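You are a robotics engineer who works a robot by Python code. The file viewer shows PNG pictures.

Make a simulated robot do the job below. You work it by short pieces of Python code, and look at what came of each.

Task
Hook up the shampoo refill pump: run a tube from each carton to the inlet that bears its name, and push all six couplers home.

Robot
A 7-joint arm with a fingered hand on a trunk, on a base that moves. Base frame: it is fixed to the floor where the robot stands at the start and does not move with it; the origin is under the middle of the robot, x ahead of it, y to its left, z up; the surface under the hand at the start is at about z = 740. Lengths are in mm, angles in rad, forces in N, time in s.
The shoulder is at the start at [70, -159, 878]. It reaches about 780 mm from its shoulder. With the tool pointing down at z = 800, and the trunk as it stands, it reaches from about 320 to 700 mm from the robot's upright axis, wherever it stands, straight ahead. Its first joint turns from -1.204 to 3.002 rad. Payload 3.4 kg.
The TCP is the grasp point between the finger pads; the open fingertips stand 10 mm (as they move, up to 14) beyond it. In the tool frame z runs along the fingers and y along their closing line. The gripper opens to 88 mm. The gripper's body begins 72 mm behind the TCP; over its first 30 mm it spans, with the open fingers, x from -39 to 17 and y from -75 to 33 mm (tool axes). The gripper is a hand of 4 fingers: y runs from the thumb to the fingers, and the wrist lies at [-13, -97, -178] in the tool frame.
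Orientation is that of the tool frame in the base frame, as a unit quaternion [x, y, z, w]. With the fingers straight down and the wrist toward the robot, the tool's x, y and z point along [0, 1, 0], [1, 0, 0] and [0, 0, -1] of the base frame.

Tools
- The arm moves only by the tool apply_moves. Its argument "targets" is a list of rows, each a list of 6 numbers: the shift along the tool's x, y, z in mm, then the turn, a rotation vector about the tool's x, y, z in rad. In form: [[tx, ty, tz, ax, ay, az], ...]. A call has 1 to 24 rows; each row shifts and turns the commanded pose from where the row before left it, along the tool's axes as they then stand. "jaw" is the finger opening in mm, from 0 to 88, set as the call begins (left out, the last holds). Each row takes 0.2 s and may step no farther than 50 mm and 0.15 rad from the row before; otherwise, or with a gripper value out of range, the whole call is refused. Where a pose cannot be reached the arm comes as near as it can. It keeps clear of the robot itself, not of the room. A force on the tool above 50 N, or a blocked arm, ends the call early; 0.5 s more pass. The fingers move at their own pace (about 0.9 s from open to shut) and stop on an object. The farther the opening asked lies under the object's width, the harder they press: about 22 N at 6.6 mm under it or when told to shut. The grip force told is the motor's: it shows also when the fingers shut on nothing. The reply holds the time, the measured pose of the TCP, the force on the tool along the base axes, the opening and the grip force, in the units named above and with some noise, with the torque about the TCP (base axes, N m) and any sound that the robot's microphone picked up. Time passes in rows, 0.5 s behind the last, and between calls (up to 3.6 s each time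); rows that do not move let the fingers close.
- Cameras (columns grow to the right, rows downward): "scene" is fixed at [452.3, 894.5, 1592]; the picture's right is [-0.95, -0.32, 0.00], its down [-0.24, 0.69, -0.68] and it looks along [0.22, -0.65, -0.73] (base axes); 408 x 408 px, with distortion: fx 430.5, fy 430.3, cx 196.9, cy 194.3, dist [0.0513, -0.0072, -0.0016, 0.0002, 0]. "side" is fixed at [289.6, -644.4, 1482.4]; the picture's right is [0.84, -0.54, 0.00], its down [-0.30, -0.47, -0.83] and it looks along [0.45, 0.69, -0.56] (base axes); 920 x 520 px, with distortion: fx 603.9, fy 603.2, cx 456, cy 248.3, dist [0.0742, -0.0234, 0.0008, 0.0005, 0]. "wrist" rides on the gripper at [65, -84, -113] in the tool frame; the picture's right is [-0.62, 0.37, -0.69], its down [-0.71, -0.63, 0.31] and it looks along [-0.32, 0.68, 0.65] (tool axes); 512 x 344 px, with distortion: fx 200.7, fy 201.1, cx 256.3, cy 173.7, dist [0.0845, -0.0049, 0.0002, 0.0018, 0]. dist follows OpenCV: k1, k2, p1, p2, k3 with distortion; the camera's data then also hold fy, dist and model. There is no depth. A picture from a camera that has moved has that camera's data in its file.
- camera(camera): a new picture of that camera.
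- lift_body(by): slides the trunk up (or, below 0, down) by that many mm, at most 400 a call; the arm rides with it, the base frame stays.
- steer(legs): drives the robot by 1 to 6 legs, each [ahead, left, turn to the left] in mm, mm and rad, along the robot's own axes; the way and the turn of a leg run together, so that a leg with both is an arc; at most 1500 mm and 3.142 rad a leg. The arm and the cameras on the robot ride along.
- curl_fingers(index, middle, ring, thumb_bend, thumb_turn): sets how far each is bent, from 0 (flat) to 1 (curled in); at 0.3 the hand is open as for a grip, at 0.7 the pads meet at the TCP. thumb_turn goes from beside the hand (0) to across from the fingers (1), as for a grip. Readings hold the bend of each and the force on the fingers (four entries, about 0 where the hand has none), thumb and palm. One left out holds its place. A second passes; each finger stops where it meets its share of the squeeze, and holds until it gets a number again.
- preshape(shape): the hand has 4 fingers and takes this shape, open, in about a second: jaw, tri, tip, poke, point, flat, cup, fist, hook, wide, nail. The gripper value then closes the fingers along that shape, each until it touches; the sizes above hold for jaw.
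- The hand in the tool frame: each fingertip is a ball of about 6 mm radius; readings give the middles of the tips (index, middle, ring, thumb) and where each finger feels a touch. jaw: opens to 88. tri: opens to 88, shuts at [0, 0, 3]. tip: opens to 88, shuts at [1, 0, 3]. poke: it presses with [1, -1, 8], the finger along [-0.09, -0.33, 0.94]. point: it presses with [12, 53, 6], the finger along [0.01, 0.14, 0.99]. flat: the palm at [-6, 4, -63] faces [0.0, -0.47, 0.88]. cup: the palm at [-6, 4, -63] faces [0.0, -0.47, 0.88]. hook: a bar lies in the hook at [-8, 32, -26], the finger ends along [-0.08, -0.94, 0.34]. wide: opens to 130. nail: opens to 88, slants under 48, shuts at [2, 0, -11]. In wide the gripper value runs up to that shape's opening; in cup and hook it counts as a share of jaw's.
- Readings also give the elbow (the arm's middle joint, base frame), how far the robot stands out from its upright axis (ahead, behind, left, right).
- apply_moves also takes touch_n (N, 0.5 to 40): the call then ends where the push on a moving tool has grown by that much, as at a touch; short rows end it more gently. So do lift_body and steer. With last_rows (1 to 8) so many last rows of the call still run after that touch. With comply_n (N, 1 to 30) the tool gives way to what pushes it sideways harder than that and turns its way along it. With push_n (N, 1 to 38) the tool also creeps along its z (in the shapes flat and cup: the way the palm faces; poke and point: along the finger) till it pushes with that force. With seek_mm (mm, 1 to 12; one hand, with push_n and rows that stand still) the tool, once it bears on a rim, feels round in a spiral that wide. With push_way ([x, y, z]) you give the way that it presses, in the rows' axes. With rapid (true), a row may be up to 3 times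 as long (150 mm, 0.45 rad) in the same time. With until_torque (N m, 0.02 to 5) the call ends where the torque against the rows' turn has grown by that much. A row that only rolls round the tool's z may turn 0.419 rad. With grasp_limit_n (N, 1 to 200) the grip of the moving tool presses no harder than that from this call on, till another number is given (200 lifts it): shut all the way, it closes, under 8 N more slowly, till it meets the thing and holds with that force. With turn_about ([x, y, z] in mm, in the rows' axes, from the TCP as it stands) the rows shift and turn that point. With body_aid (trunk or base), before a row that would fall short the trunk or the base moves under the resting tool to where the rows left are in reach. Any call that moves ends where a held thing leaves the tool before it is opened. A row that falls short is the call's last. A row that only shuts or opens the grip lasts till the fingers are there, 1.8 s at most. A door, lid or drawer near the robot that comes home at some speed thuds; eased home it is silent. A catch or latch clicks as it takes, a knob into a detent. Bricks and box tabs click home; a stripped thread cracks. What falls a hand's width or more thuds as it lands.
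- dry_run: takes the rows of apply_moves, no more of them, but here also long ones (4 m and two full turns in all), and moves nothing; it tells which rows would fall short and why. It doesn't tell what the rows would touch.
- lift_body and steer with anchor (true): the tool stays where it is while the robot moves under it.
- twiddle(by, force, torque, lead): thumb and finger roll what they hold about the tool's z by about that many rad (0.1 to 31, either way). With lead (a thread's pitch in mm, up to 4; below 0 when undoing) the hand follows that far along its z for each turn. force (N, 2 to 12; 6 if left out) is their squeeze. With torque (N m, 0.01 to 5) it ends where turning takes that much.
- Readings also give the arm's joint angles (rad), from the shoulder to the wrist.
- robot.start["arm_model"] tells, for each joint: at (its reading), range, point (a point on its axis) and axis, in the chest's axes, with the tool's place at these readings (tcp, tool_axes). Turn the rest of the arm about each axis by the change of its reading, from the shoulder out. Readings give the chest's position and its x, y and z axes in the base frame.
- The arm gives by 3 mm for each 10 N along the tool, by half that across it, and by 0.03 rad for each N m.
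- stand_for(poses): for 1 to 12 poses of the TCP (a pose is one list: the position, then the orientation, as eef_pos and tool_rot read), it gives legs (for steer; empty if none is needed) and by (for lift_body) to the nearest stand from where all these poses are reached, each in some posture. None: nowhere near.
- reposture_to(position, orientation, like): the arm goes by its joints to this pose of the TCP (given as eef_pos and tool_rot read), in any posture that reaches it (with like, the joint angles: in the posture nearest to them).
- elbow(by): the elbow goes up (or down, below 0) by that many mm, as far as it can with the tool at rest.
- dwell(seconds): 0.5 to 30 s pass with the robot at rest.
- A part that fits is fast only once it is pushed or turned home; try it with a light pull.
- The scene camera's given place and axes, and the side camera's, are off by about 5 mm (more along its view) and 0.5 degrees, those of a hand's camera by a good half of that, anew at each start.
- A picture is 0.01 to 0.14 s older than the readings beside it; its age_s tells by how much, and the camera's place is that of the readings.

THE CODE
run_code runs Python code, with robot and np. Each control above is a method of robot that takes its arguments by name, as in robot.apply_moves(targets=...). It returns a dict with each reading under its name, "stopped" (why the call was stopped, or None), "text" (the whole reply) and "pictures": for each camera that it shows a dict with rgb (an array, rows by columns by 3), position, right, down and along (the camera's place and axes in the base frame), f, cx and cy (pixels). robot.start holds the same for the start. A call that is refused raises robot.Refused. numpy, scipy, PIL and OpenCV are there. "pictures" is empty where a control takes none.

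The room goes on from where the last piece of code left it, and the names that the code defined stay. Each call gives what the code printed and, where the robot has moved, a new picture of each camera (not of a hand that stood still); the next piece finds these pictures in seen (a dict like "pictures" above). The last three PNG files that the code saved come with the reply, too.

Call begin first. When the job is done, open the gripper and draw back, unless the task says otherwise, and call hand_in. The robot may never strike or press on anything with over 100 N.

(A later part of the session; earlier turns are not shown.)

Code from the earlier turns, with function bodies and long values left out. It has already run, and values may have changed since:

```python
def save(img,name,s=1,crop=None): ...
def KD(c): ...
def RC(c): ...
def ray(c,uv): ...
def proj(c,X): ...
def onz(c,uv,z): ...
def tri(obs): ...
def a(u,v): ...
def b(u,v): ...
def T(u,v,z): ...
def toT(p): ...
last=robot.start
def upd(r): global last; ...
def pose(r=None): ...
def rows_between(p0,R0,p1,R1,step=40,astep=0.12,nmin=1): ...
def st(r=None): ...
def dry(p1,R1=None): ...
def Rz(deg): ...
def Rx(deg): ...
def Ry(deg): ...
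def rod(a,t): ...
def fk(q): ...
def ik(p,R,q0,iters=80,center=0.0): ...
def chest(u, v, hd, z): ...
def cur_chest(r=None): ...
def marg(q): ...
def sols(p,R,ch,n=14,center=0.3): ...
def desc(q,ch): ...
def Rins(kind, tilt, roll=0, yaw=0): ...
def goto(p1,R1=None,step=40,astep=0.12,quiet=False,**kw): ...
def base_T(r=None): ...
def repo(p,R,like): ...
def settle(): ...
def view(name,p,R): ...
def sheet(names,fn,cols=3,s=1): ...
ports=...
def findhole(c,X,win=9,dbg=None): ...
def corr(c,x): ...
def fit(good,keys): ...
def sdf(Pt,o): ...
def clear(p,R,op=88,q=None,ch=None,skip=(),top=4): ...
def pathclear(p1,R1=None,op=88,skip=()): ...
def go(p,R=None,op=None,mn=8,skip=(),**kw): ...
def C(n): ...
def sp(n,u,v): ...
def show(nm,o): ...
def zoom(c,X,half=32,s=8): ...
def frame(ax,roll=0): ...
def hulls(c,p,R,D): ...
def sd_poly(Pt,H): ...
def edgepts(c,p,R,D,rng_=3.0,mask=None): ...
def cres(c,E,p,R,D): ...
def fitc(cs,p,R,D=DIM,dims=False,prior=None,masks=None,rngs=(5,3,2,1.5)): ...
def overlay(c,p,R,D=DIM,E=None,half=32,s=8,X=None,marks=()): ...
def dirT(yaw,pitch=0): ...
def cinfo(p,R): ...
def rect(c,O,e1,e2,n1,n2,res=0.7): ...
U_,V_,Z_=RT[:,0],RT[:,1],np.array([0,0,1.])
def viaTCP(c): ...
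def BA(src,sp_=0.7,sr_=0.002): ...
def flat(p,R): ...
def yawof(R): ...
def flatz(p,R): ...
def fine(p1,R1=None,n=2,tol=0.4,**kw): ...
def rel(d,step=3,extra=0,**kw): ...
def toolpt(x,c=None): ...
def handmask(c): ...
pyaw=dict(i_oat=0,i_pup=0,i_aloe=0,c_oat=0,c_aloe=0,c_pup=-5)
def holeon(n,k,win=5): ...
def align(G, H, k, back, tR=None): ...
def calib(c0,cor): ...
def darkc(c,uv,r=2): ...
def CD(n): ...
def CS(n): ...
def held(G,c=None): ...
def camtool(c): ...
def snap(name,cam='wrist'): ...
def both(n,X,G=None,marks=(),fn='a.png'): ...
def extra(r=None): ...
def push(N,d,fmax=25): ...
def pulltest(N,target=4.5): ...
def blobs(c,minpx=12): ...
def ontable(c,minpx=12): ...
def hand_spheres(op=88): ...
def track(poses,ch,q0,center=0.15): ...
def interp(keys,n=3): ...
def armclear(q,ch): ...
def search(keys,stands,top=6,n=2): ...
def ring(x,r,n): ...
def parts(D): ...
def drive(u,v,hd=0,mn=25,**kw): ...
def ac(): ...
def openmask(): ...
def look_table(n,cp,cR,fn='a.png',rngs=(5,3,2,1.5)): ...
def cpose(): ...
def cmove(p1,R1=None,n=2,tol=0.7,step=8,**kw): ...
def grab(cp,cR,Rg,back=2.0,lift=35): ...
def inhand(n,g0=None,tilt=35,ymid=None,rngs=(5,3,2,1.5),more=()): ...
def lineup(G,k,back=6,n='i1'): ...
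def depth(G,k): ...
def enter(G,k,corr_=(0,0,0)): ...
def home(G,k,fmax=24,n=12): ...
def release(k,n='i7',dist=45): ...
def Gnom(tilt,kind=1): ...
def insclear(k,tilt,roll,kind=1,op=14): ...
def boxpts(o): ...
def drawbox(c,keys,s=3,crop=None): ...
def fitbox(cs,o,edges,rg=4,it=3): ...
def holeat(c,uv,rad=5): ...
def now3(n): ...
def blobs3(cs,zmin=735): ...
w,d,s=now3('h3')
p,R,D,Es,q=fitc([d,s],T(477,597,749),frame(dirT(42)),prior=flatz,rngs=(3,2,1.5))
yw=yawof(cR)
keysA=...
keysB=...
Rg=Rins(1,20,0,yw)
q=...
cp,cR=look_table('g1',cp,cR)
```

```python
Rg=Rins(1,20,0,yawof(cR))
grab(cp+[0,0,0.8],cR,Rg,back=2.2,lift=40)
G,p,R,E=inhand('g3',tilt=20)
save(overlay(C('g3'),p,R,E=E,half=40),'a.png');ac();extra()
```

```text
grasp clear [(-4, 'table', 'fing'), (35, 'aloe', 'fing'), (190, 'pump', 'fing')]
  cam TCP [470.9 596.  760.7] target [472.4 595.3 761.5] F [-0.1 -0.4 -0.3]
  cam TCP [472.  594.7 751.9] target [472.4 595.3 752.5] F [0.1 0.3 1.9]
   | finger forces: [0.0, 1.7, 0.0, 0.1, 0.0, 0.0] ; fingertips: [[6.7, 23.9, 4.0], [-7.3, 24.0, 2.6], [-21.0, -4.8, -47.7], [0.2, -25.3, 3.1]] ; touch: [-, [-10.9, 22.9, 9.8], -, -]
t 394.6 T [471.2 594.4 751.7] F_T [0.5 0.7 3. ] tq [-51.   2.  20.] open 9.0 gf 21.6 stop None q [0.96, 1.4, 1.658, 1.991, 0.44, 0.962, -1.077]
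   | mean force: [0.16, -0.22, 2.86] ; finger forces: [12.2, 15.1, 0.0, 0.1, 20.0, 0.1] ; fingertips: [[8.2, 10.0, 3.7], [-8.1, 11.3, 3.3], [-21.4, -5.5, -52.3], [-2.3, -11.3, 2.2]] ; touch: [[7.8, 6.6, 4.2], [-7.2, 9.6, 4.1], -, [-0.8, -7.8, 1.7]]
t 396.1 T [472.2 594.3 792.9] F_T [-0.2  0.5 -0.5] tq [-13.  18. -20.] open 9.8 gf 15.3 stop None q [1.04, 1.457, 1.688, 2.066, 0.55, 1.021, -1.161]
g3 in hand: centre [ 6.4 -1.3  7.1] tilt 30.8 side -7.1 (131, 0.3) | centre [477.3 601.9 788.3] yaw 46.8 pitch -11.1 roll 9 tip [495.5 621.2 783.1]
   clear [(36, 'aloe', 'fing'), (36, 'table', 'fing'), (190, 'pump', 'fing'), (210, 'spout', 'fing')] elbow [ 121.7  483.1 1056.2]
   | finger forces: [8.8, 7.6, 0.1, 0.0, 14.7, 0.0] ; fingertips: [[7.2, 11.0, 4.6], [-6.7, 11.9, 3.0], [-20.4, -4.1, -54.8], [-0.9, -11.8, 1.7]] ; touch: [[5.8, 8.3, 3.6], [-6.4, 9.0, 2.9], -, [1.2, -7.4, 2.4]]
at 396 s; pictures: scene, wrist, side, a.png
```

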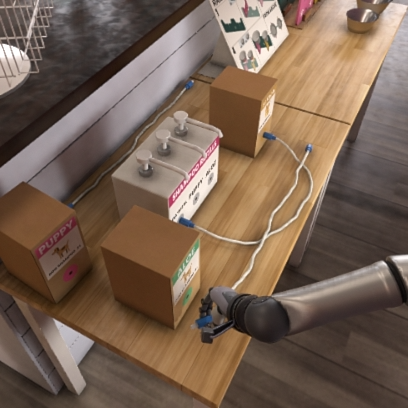

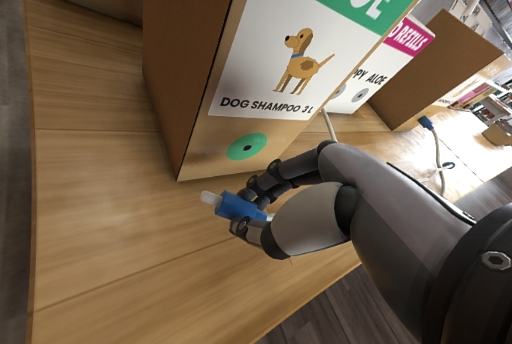

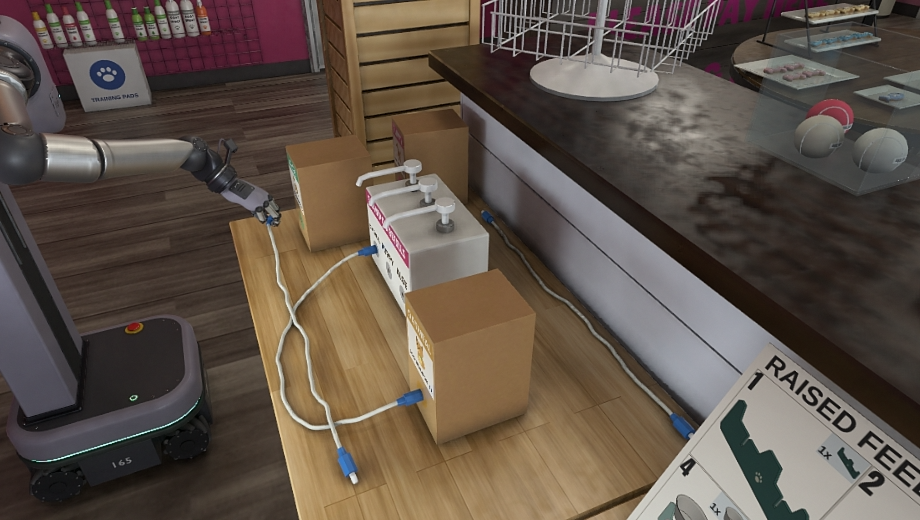

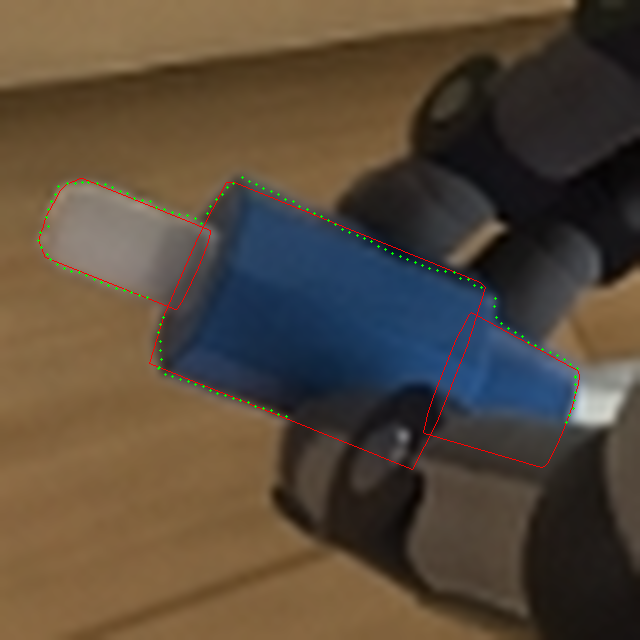

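```python
rel([0,0,-28],step=7)
rel([0,0,-14],step=1.5,touch_n=2.5);st()
upd(robot.apply_moves(targets=[[0]*6]*4,jaw=38))
rel([0,0,60],step=8)
upd(robot.preshape(shape='tip')); upd(robot.apply_moves(targets=[[0]*6]*2,jaw=36))
Rg=Rins(1,26,0,45)
go(cp+[0,0,24]-cR[:,0]*12,Rg,mn=5);settle()
snap('g1');ontable(C('g1'),100)
cp,cR=look_table('g1',cp,frame(dirT(50)),rngs=(7,5,3,2,1.5))
```

```text
t 400.4 T [472.1 594.5 752.2] F_T [-0.3 -0.6 -0.1] tq [ -7. -21.  20.] open 9.2 gf 18.8 stop stopped in row 10: the force on the tool changed by as much as was asked; the commanded pose now lies on the row's line, as far along as the tool got q [0.993, 1.401, 1.621, 1.995, 0.44, 0.962, -1.07]
t 408.5 T [465.1 590.3 773.6] F_T [-0.1  0.4  0.1] tq [ 8. 11.  0.] open 35.1 gf 0.1 stop None q [1.03, 1.525, 1.576, 2.037, 0.412, 0.742, -1.066]
  blob [ 637.9 -256.5] px 109 axis 114
  blob [473.3 597.5] px 873 axis 54
centre [476.  599.9 748.9] yaw 52.7 pitch -0.1 roll 8 tip [492.4 621.4 748.9] (159, 0.12)
reading minus camera-derived TCP [0.4 2.  1.2]
at 409 s; pictures: scene, wrist, side, a.png
```

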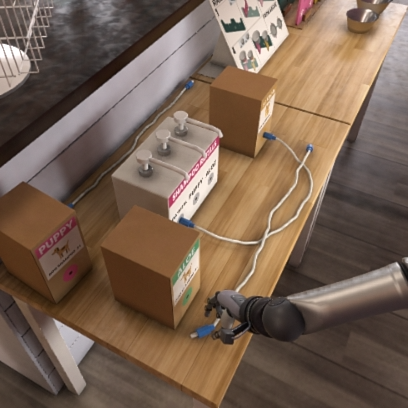

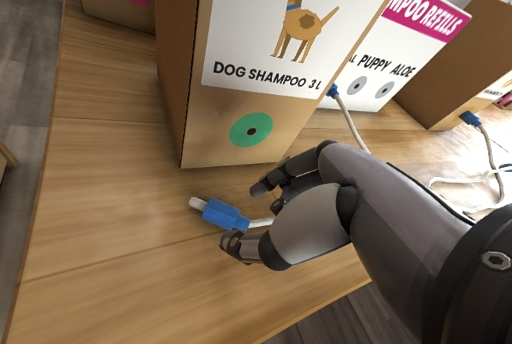

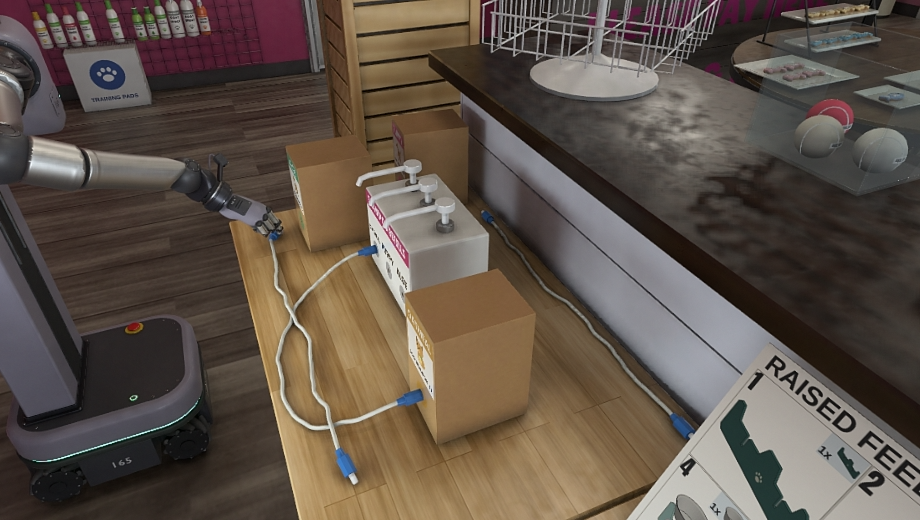

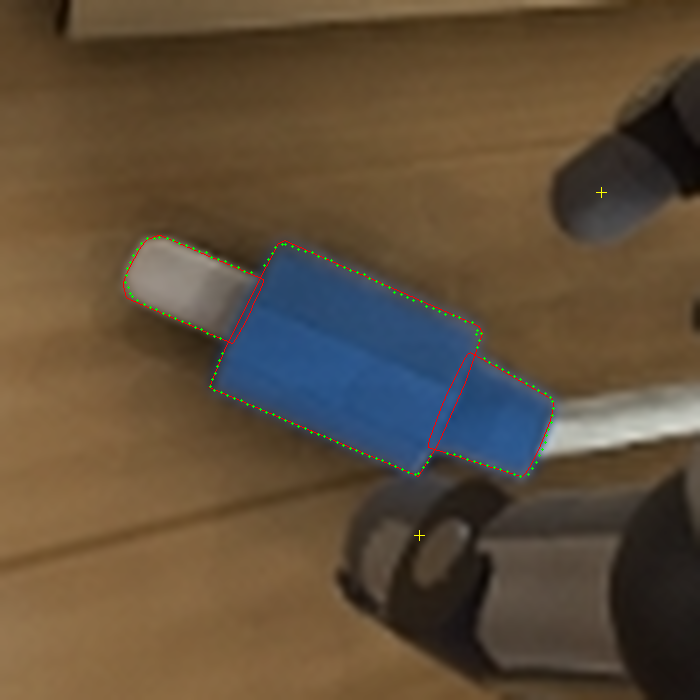

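```python
Rg=Rins(1,26,0,yawof(cR))
grab(cp,cR,Rg,back=4,lift=40)
G,p,R,E=inhand('g3',tilt=26)
save(overlay(C('g3'),p,R,E=E,half=40),'a.png');ac();extra()
```

```text
grasp clear [(3, 'table', 'thumb'), (29, 'aloe', 'fing'), (186, 'pump', 'fing')]
  cam TCP [472.4 595.9 760.8] target [472.9 595.8 760.6] F [0.4 0.6 0.6]
  cam TCP [473.4 596.4 750.7] target [472.9 595.8 751.6] F [0.1 0.3 0.1]
   | finger forces: [0.0, 0.0, 0.0, 0.1, 0.1, 0.1] ; fingertips: [[-0.6, 23.8, 2.9], [-8.0, -3.4, -39.5], [-20.7, -5.9, -45.8], [0.0, -24.9, 1.4]]
t 416.7 T [473.4 595.7 750.8] F_T [-0.8  0.3  0. ] tq [ 10.   2. -10.] open 11.3 gf 22.1 stop None q [1.023, 1.475, 1.541, 1.941, 0.41, 0.6, -1.171]
   | mean force: [-0.11, 0.22, 0.26] ; finger forces: [21.3, 0.0, 0.0, 0.1, 21.3, 0.0] ; fingertips: [[0.3, 11.7, 3.3], [-6.5, -1.8, -47.9], [-20.9, -5.8, -54.1], [-0.4, -11.7, 1.8]] ; touch: [[-0.4, 9.4, 2.6], -, -, [-0.2, -7.5, 1.9]]
t 418.2 T [472.2 598.7 789.3] F_T [-0.2 -0.8  0.6] tq [ -5. -31. -10.] open 11.3 gf 22.2 stop None q [1.101, 1.545, 1.569, 2.025, 0.56, 0.658, -1.3]
g3 in hand: centre [ 4.7 -0.4  4.7] tilt 27.2 side -0.9 (119, 0.14) | centre [474.1 602.9 787.6] yaw 53.4 pitch -1.6 roll 9 tip [490.1 624.6 786.8]
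   clear [(31, 'aloe', 'fing'), (40, 'table', 'thumb'), (189, 'pump', 'fing'), (210, 'spout', 'fing')] elbow [ 100.6  478.3 1069.8]
   | finger forces: [21.3, 0.0, 0.0, 0.0, 21.2, 0.1] ; fingertips: [[0.3, 11.7, 3.3], [-7.3, -2.3, -49.1], [-20.9, -4.0, -55.3], [-0.4, -11.7, 1.8]] ; touch: [[-0.2, 9.4, 3.0], -, -, [0.5, -7.6, 2.8]]
at 418 s; pictures: scene, wrist, side, a.png
```

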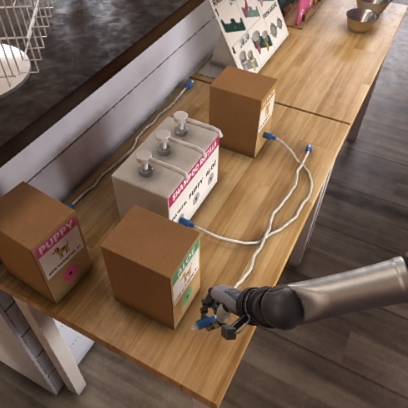

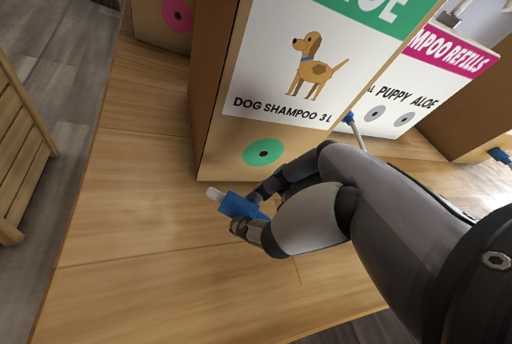

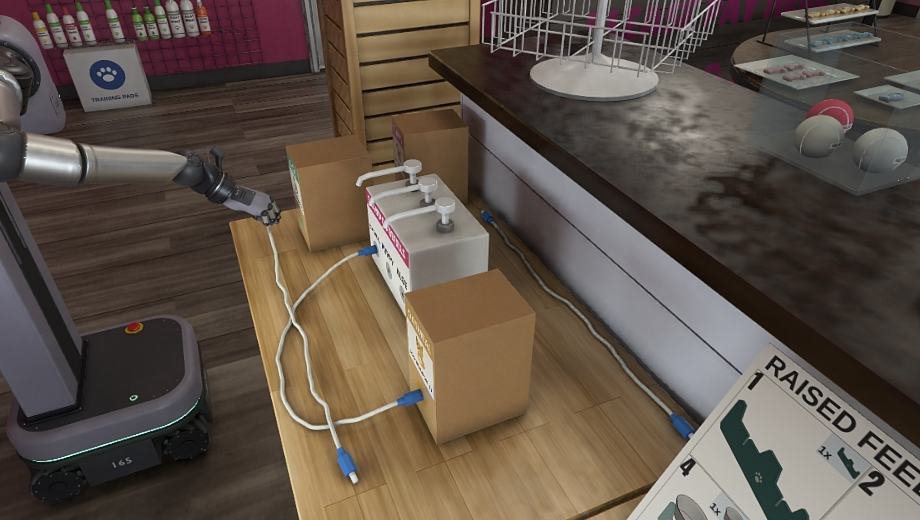

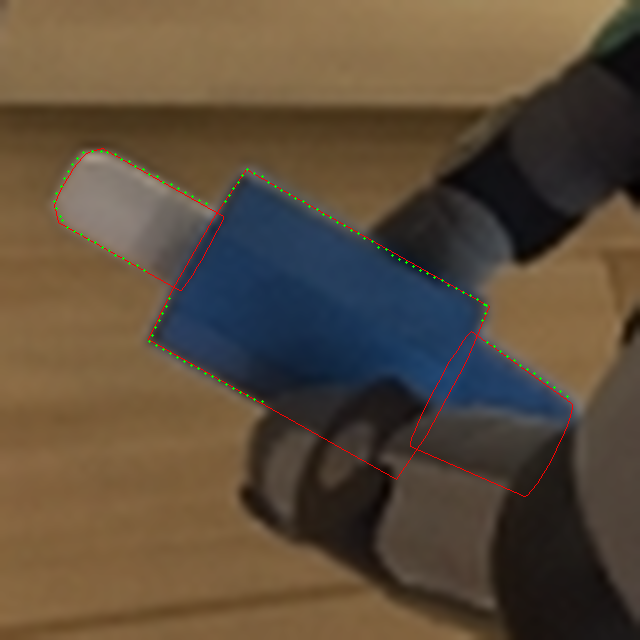

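```python
go(T(470,520,880),Rins(1,26,0,40),step=20,quiet=True)
go(T(530,485,972),Rins(1,26,0,30),step=20);ac()
drive(135,920,0,mn=15);st();ac()
go(T(742,485,972),Rins(1,26,0,35),step=15);ac()
w,d,s=now3('h4');G,p,R,E=inhand('h4',G)
```

```text
t 421.8 T [531.5 486.  972.3] F_T [ 0.   0.6 -0.5] tq [-21.   7. -10.] open 11.3 gf 22.5 stop None q [1.443, 1.485, 1.84, 1.744, 1.025, 1.171, -1.613]
   clear [(26, 'aloe', 'thumb'), (86, 'spout', 'fing'), (121, 'pump', 'fing'), (174, 'knobs', 'fing')] elbow [ 118.6  482.8 1085.8]
base [130.5 918.8  -0.3] None
t 423.6 T [664.6 487.7 973. ] F_T [0.1 0.5 1. ] tq [-33.  15.  10.] open 10.9 gf 21.9 stop None q [1.445, 1.485, 1.84, 1.744, 1.023, 1.171, -1.611]
   clear [(25, 'aloe', 'thumb'), (39, 'spout', 'fing'), (58, 'knobs', 'fing'), (66, 'pump', 'fing')] elbow [ 250.9  484.7 1086.5]
t 426.0 T [741.8 485.5 970.1] F_T [ 0.1  0.4 -0.6] tq [ -2.  10. -10.] open 11.0 gf 22.2 stop None q [1.491, 1.216, 1.813, 1.358, 1.066, 1.082, -1.817]
   clear [(31, 'knobs', 'fing'), (34, 'spout', 'fing'), (53, 'aloe', 'thumb'), (63, 'pump', 'fing')] elbow [ 320.1  506.3 1082.4]
h4 in hand: centre [ 5.9 -0.8  3.9] tilt 25.6 side 1.0 (125, 0.1) | centre [746.6 489.6 970. ] yaw 33.8 pitch 0.4 roll 9 tip [769.  504.6 970.2]
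at 426 s; pictures: scene, wrist, side
```

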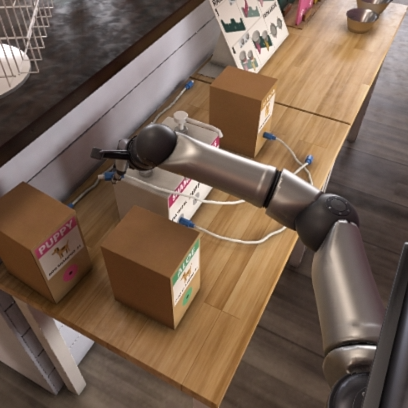

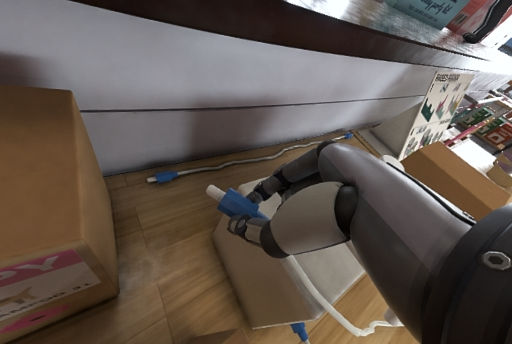

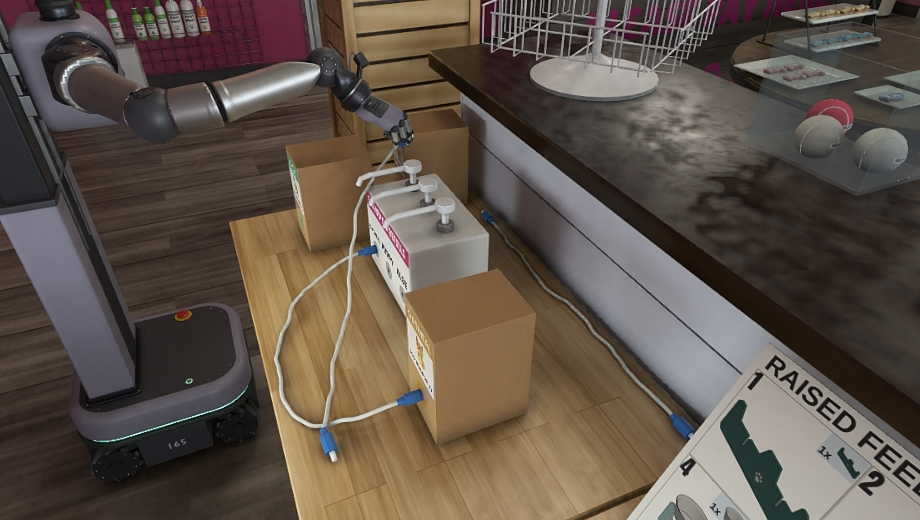

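```python
go(T(745,560,962),Rins(1,26,0,45),step=12);ac()
go(T(738,690,958),Rins(1,26,0,45),step=12,mn=5);ac()
w,d,s=now3('h5');G,p,R,E=inhand('h5',G);blobs3([d,s])
```

```text
t 427.9 T [742.4 560.5 964.2] F_T [-0.6 -0.2  0. ] tq [  3.  41. -30.] open 11.0 gf 22.2 stop None q [1.491, 1.201, 1.798, 1.508, 1.103, 1.07, -1.831]
   clear [(35, 'pup', 'fing'), (47, 'aloe', 'thumb'), (94, 'knobs', 'fing'), (98, 'spout', 'fing')] elbow [ 326.7  508.4 1075.8]
t 430.9 T [738.7 688.8 958.6] F_T [-0.9 -0.  -0.3] tq [23. 44.  0.] open 11.0 gf 22.3 stop None q [1.534, 1.038, 1.735, 1.735, 0.937, 1.257, -1.456]
   clear [(35, 'pup', 'fing'), (58, 'aloe', 'fing'), (156, 'counter', 'fing'), (204, 'wall', 'fing')] elbow [ 365.7  531.9 1076. ]
h5 in hand: centre [ 5.1 -0.5  4.5] tilt 27.3 side -0.3 (111, 0.12) | centre [744.3 695.2 955.4] yaw 45.8 pitch -1.2 roll 8 tip [763.1 714.5 954.8]
  3D blob [761.9 139.6 980.5] [1.6 1.6] [486.8 216.4] [188.7  84.7]
  3D blob [574.8   2.5 788.1] [0.1 0.1] [410.2 397.8] [269.1 136. ]
  3D blob [ 938.3 -173.5  746.4] [1. 1.] [681.5 425.5] [188.7  84.7]
at 431 s; pictures: scene, wrist, side
```

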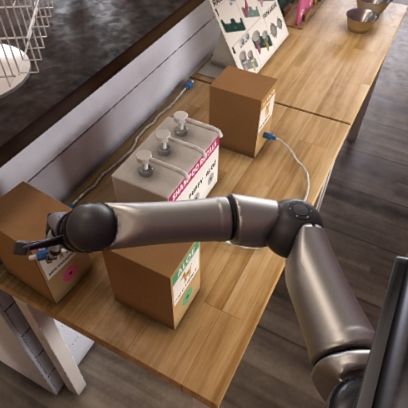

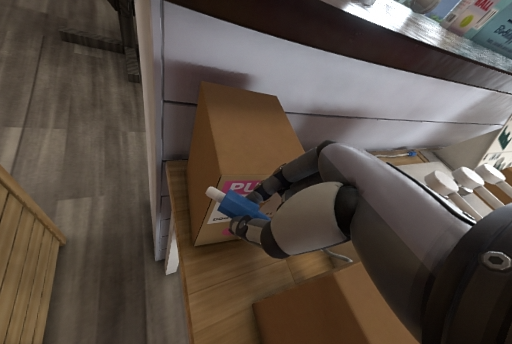

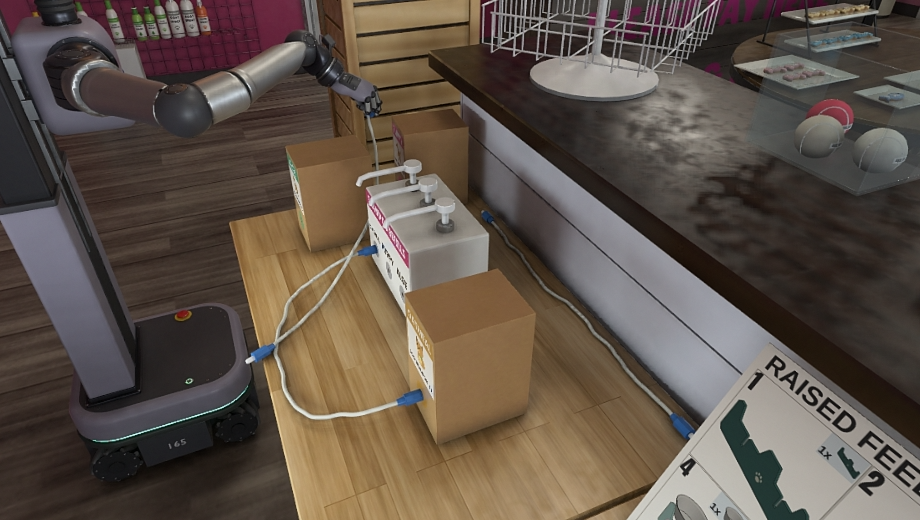

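```python
ontable(d)
save(d['rgb'],'a.png',5,(225,90,445,400))
save(w['rgb'],'b.png',4,(230,200,400,344))
```

```text
blob [937.  477.2] px 65 axis 79
  blob [644.  454.7] px 125 axis 13
  blob [389.9 234.4] px 215 axis 27
  blob [585.2  35.8] px 241 axis 3
  blob [ 937.6 -174.6] px 285 axis 83
at 431 s; pictures: a.png, b.png
```

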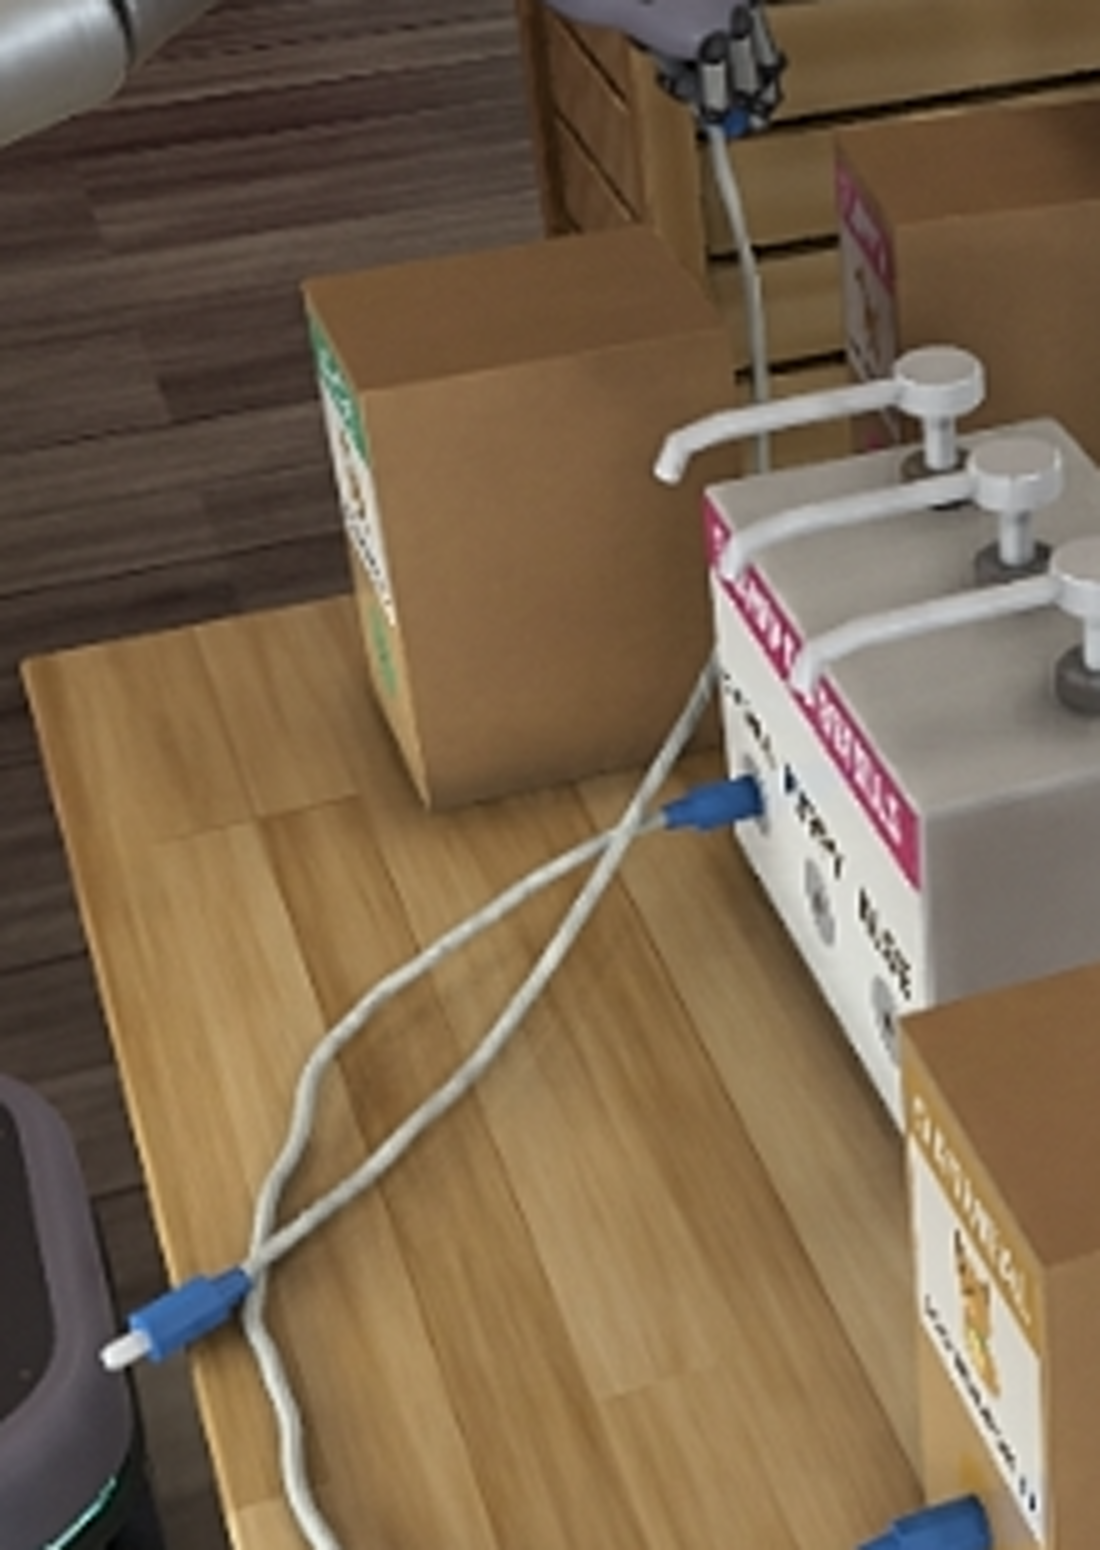

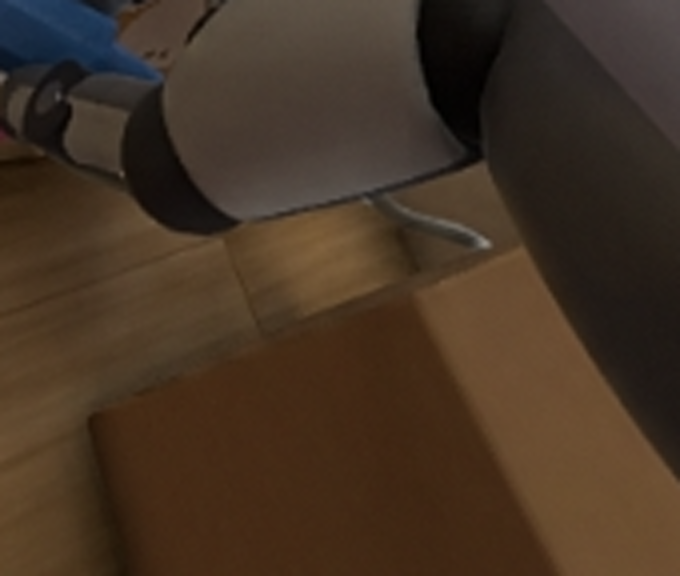

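```python
go(T(740,745,935),Rins(1,26,-10,30),step=10);ac()
drive(170,1010,0,anchor=True)
go(T(735,785,830),Rins(1,26,-30,10),step=10);ac()
w,d,s=now3('h6');G,p,R,E=inhand('h6',G);ontable(d)
```

```text
t 432.8 T [741.3 744.5 934. ] F_T [-0.2 -0.8  0. ] tq [  7.  21. -30.] open 10.9 gf 22.5 stop None q [1.524, 0.787, 1.609, 1.773, 0.613, 1.587, -1.004]
   clear [(45, 'pup', 'fing'), (86, 'aloe', 'fing'), (169, 'counter', 'fing'), (175, 'slat', 'cam')] elbow [ 415.7  581.8 1063.8]
base [ 168.8 1007.6   -0.1] None
t 438.3 T [736.2 784.9 832.7] F_T [ 0.6 -0.4  0. ] tq [-26. -25.  10.] open 10.8 gf 21.9 stop None q [1.309, 0.663, 1.382, 1.691, 0.25, 1.936, -0.656]
   clear [(63, 'aloe', 'upper'), (89, 'pup', 'fing'), (89, 'slat', 'cam'), (108, 'table', 'fing')] elbow [ 466.2  699.6 1014.9]
h6 in hand: centre [ 5.3 -0.3  4.6] tilt 24.9 side -0.3 (119, 0.1) | centre [742.8 785.7 829.6] yaw 10.7 pitch 0.8 roll -26 tip [769.3 790.7 829.9]
  blob [937.  476.6] px 62 axis 80
  blob [643.9 454.8] px 126 axis 12
  blob [418.3 296.7] px 169 axis 40
  blob [585.3  35.9] px 243 axis 3
  blob [ 937.6 -174.5] px 283 axis 82
at 438 s; pictures: scene, wrist, side
```

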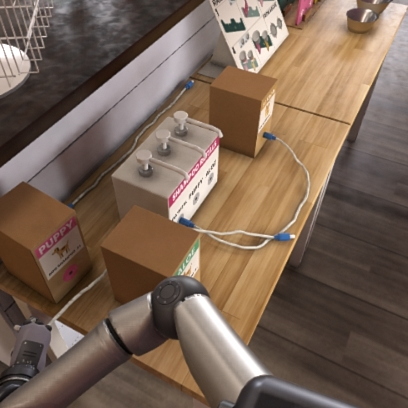

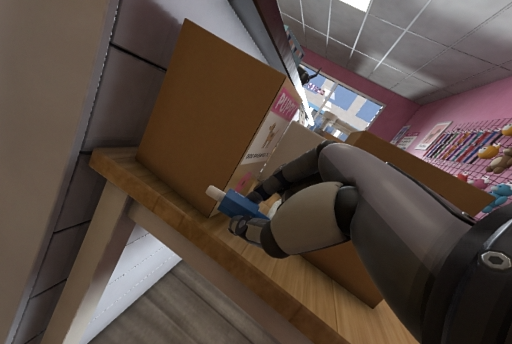

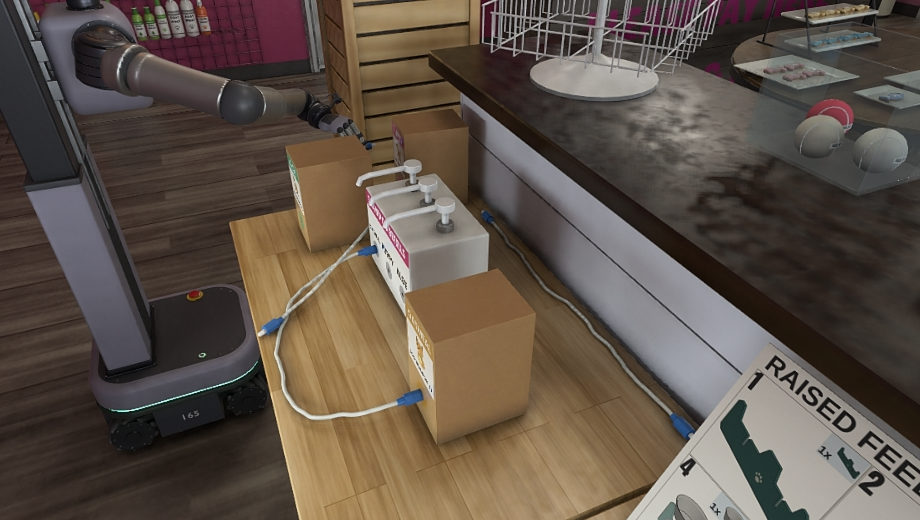

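```python
pyaw['c_pup']=-4.4
upd(robot.elbow(by=80));ac()
Ri=Rins(1,25,-40,-4.4)
go(T(728,720,800),Ri,step=10);ac()
go(T(725,660,793),Ri,step=8);ac();settle()
w,d,s=now3('i0');G,p,R,E=inhand('i0',G);ontable(d)
uv=findhole(w,ports['c_pup'],4);o,dd=ray(w,uv);print('port on ray',toT(o+dd*((ports['c_pup']-o)@dd)))
save(overlay(w,p,R,E=E,half=60,s=7,X=p+R[:,0]*20,marks=[ports['c_pup']]),'a.png')
```

```text
clear [(89, 'slat', 'cam'), (90, 'pup', 'fing'), (107, 'table', 'fing'), (128, 'aloe', 'upper')] elbow [ 495.6  731.  1094.7]
t 442.0 T [728.9 719.9 799.3] F_T [0.8 0.4 0.5] tq [-25.  26.  10.] open 10.8 gf 22.1 stop None q [1.508, 0.442, 0.843, 1.37, 0.682, 1.892, -0.339]
   clear [(46, 'table', 'thumb'), (55, 'pup', 'fing'), (85, 'aloe', 'fing'), (121, 'slat', 'forearm')] elbow [ 497.2  750.8 1056.7]
t 444.3 T [725.  658.6 794.2] F_T [-0.3  0.1 -0.6] tq [-10.  -2. -10.] open 10.8 gf 22.4 stop None q [1.559, 0.571, 0.775, 1.412, 0.639, 1.794, -0.339]
   clear [(24, 'aloe', 'fing'), (38, 'table', 'thumb'), (51, 'pup', 'thumb'), (170, 'slat', 'forearm')] elbow [ 484.6  715.1 1058.2]
i0 in hand: centre [ 5.4 -0.3  4.8] tilt 25.7 side -0.2 (94, 0.13) | centre [733.7 656.  792.1] yaw -5.1 pitch -0.2 roll 25 tip [760.6 653.6 792. ]
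  blob [936.7 476.7] px 66 axis 79
  blob [643.8 454.5] px 129 axis 14
  blob [369.6 283.1] px 186 axis 90
  blob [585.3  35.9] px 243 axis 3
  blob [ 937.6 -174.6] px 284 axis 82
port on ray [780.6 636.2 789. ]
at 445 s; pictures: scene, wrist, side, a.png
```

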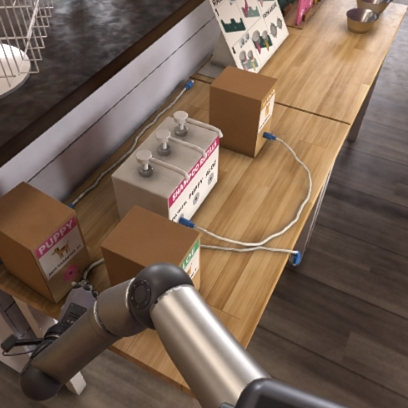

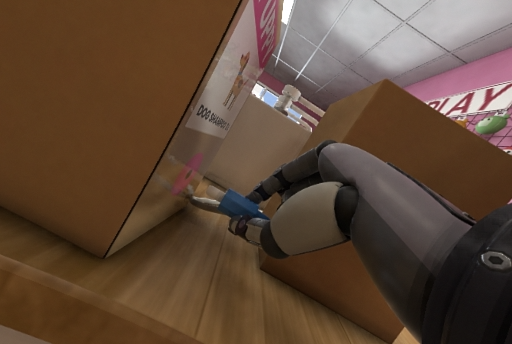

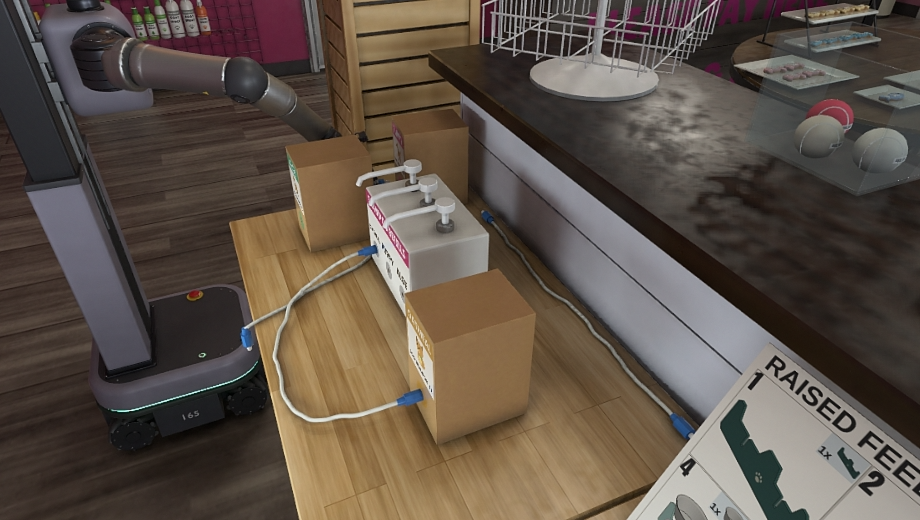

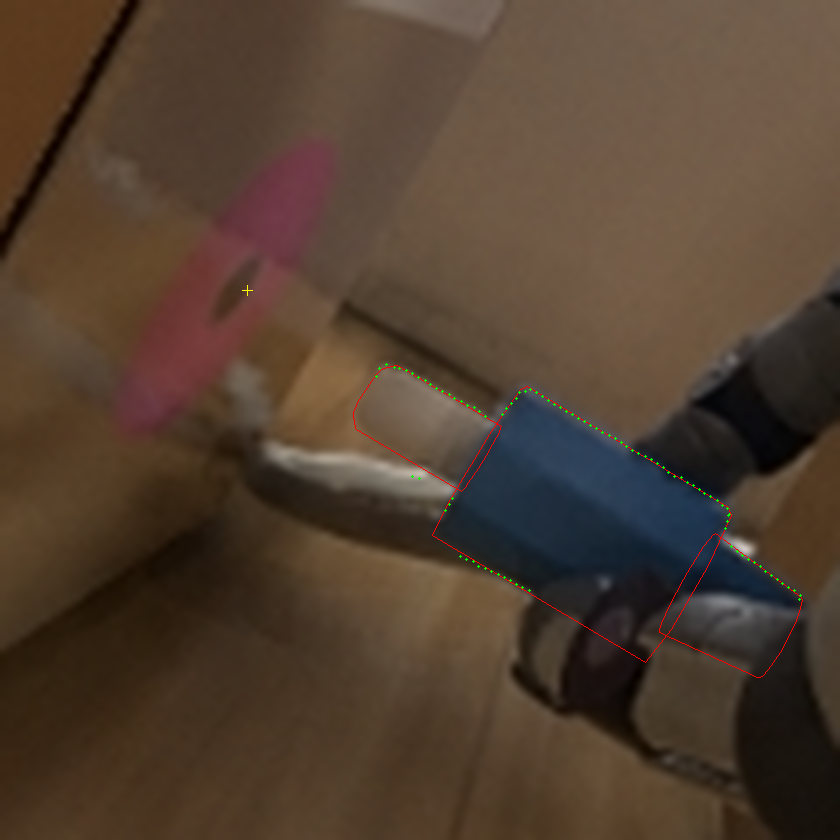

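```python
ports['c_pup']=T(780.4,636.0,789.5)
lineup(G,'c_pup')
```

```text
clear at home [(14, 'pup', 'thumb'), (33, 'aloe', 'fing'), (35, 'table', 'thumb'), (160, 'wall', 'cam')]
  cam TCP [740.4 639.3 792.8] target [740.6 640.1 791.2] F [0.3 0.6 0.8]
centre [747.3 637.8 791.1] yaw -4.2 pitch 0.2 roll 25 tip [774.2 635.8 791.2]
   clear [(21, 'aloe', 'fing'), (33, 'pup', 'thumb'), (36, 'table', 'thumb'), (180, 'wall', 'cam')] elbow [ 483.3  710.2 1052.1]
at 448 s; pictures: scene, wrist, side, a.png
```

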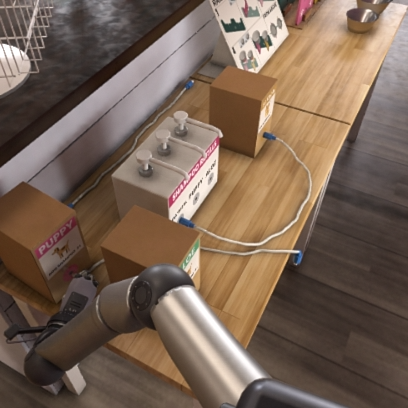

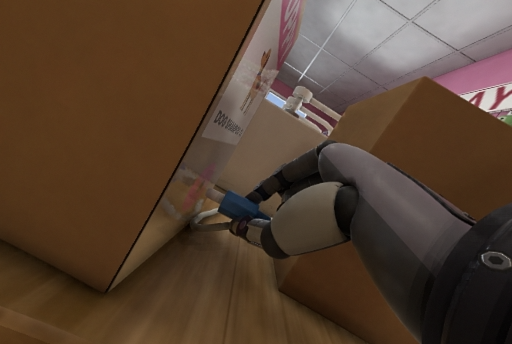

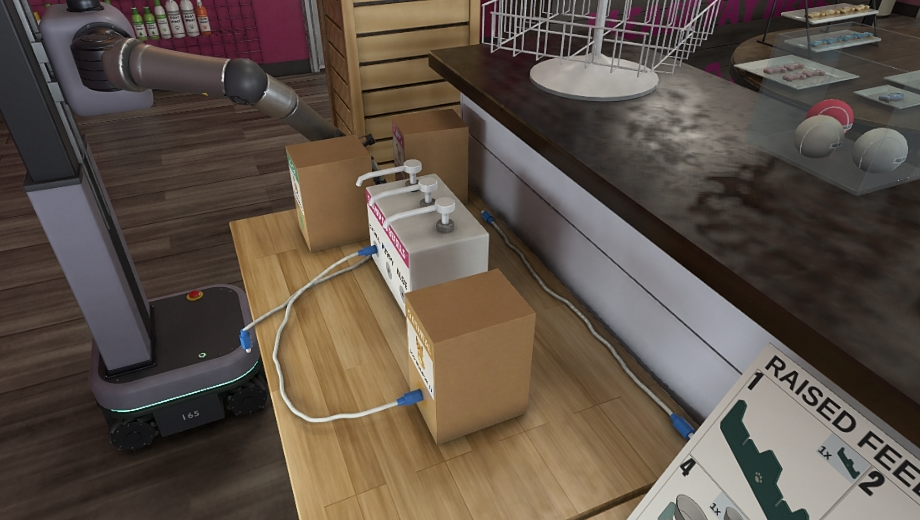

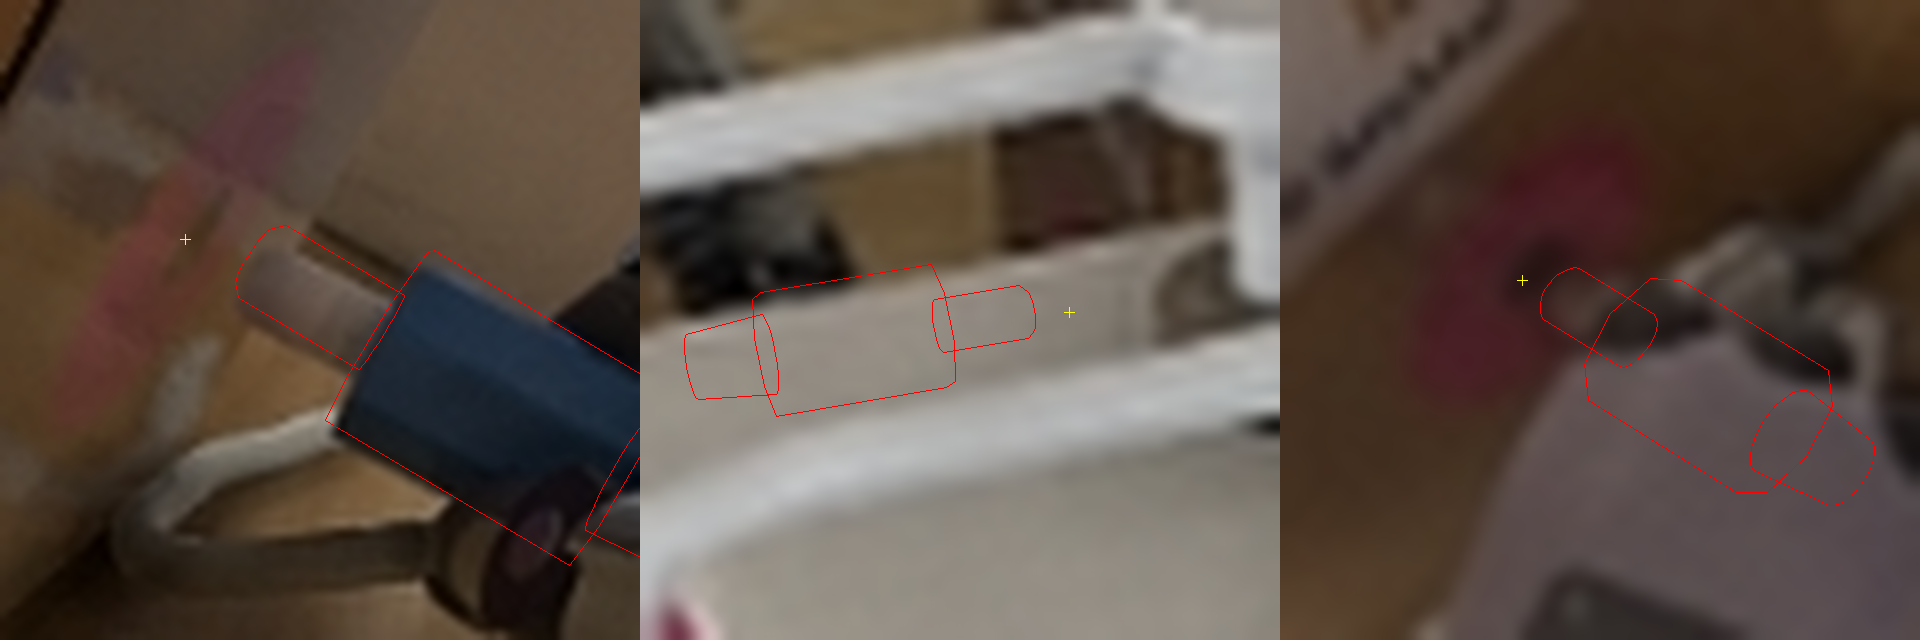

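```python
G,p,R,E=inhand('i1',G)
print(depth(G,'c_pup'))
enter(G,'c_pup',(0,-0.3,0))
both('i3',ports['c_pup']-U_*12,G,marks=[ports['c_pup']])
```

```text
i1 in hand: centre [ 4.3 -0.3  5.1] tilt 31.0 side 0.0 (73, 0.11) | centre [746.4 637.4 790.6] yaw -7.7 pitch -3.7 roll 25 tip [773.1 633.8 788.8]
(np.float64(-7.129061452519246), array([-0.2, -2.8, -0.7]))
t 450.4 T [749.8 639.9 793.7] F_T [-1.5  1.4  0.3] tq [-23.  17.   0.] open 10.7 gf 22.3 stop None q [1.541, 0.553, 0.764, 1.279, 0.623, 1.686, -0.386]
depth 1.5574779888378558 [-0.1 -1.3 -0.2]
at 450 s; pictures: scene, wrist, side, a.png
```

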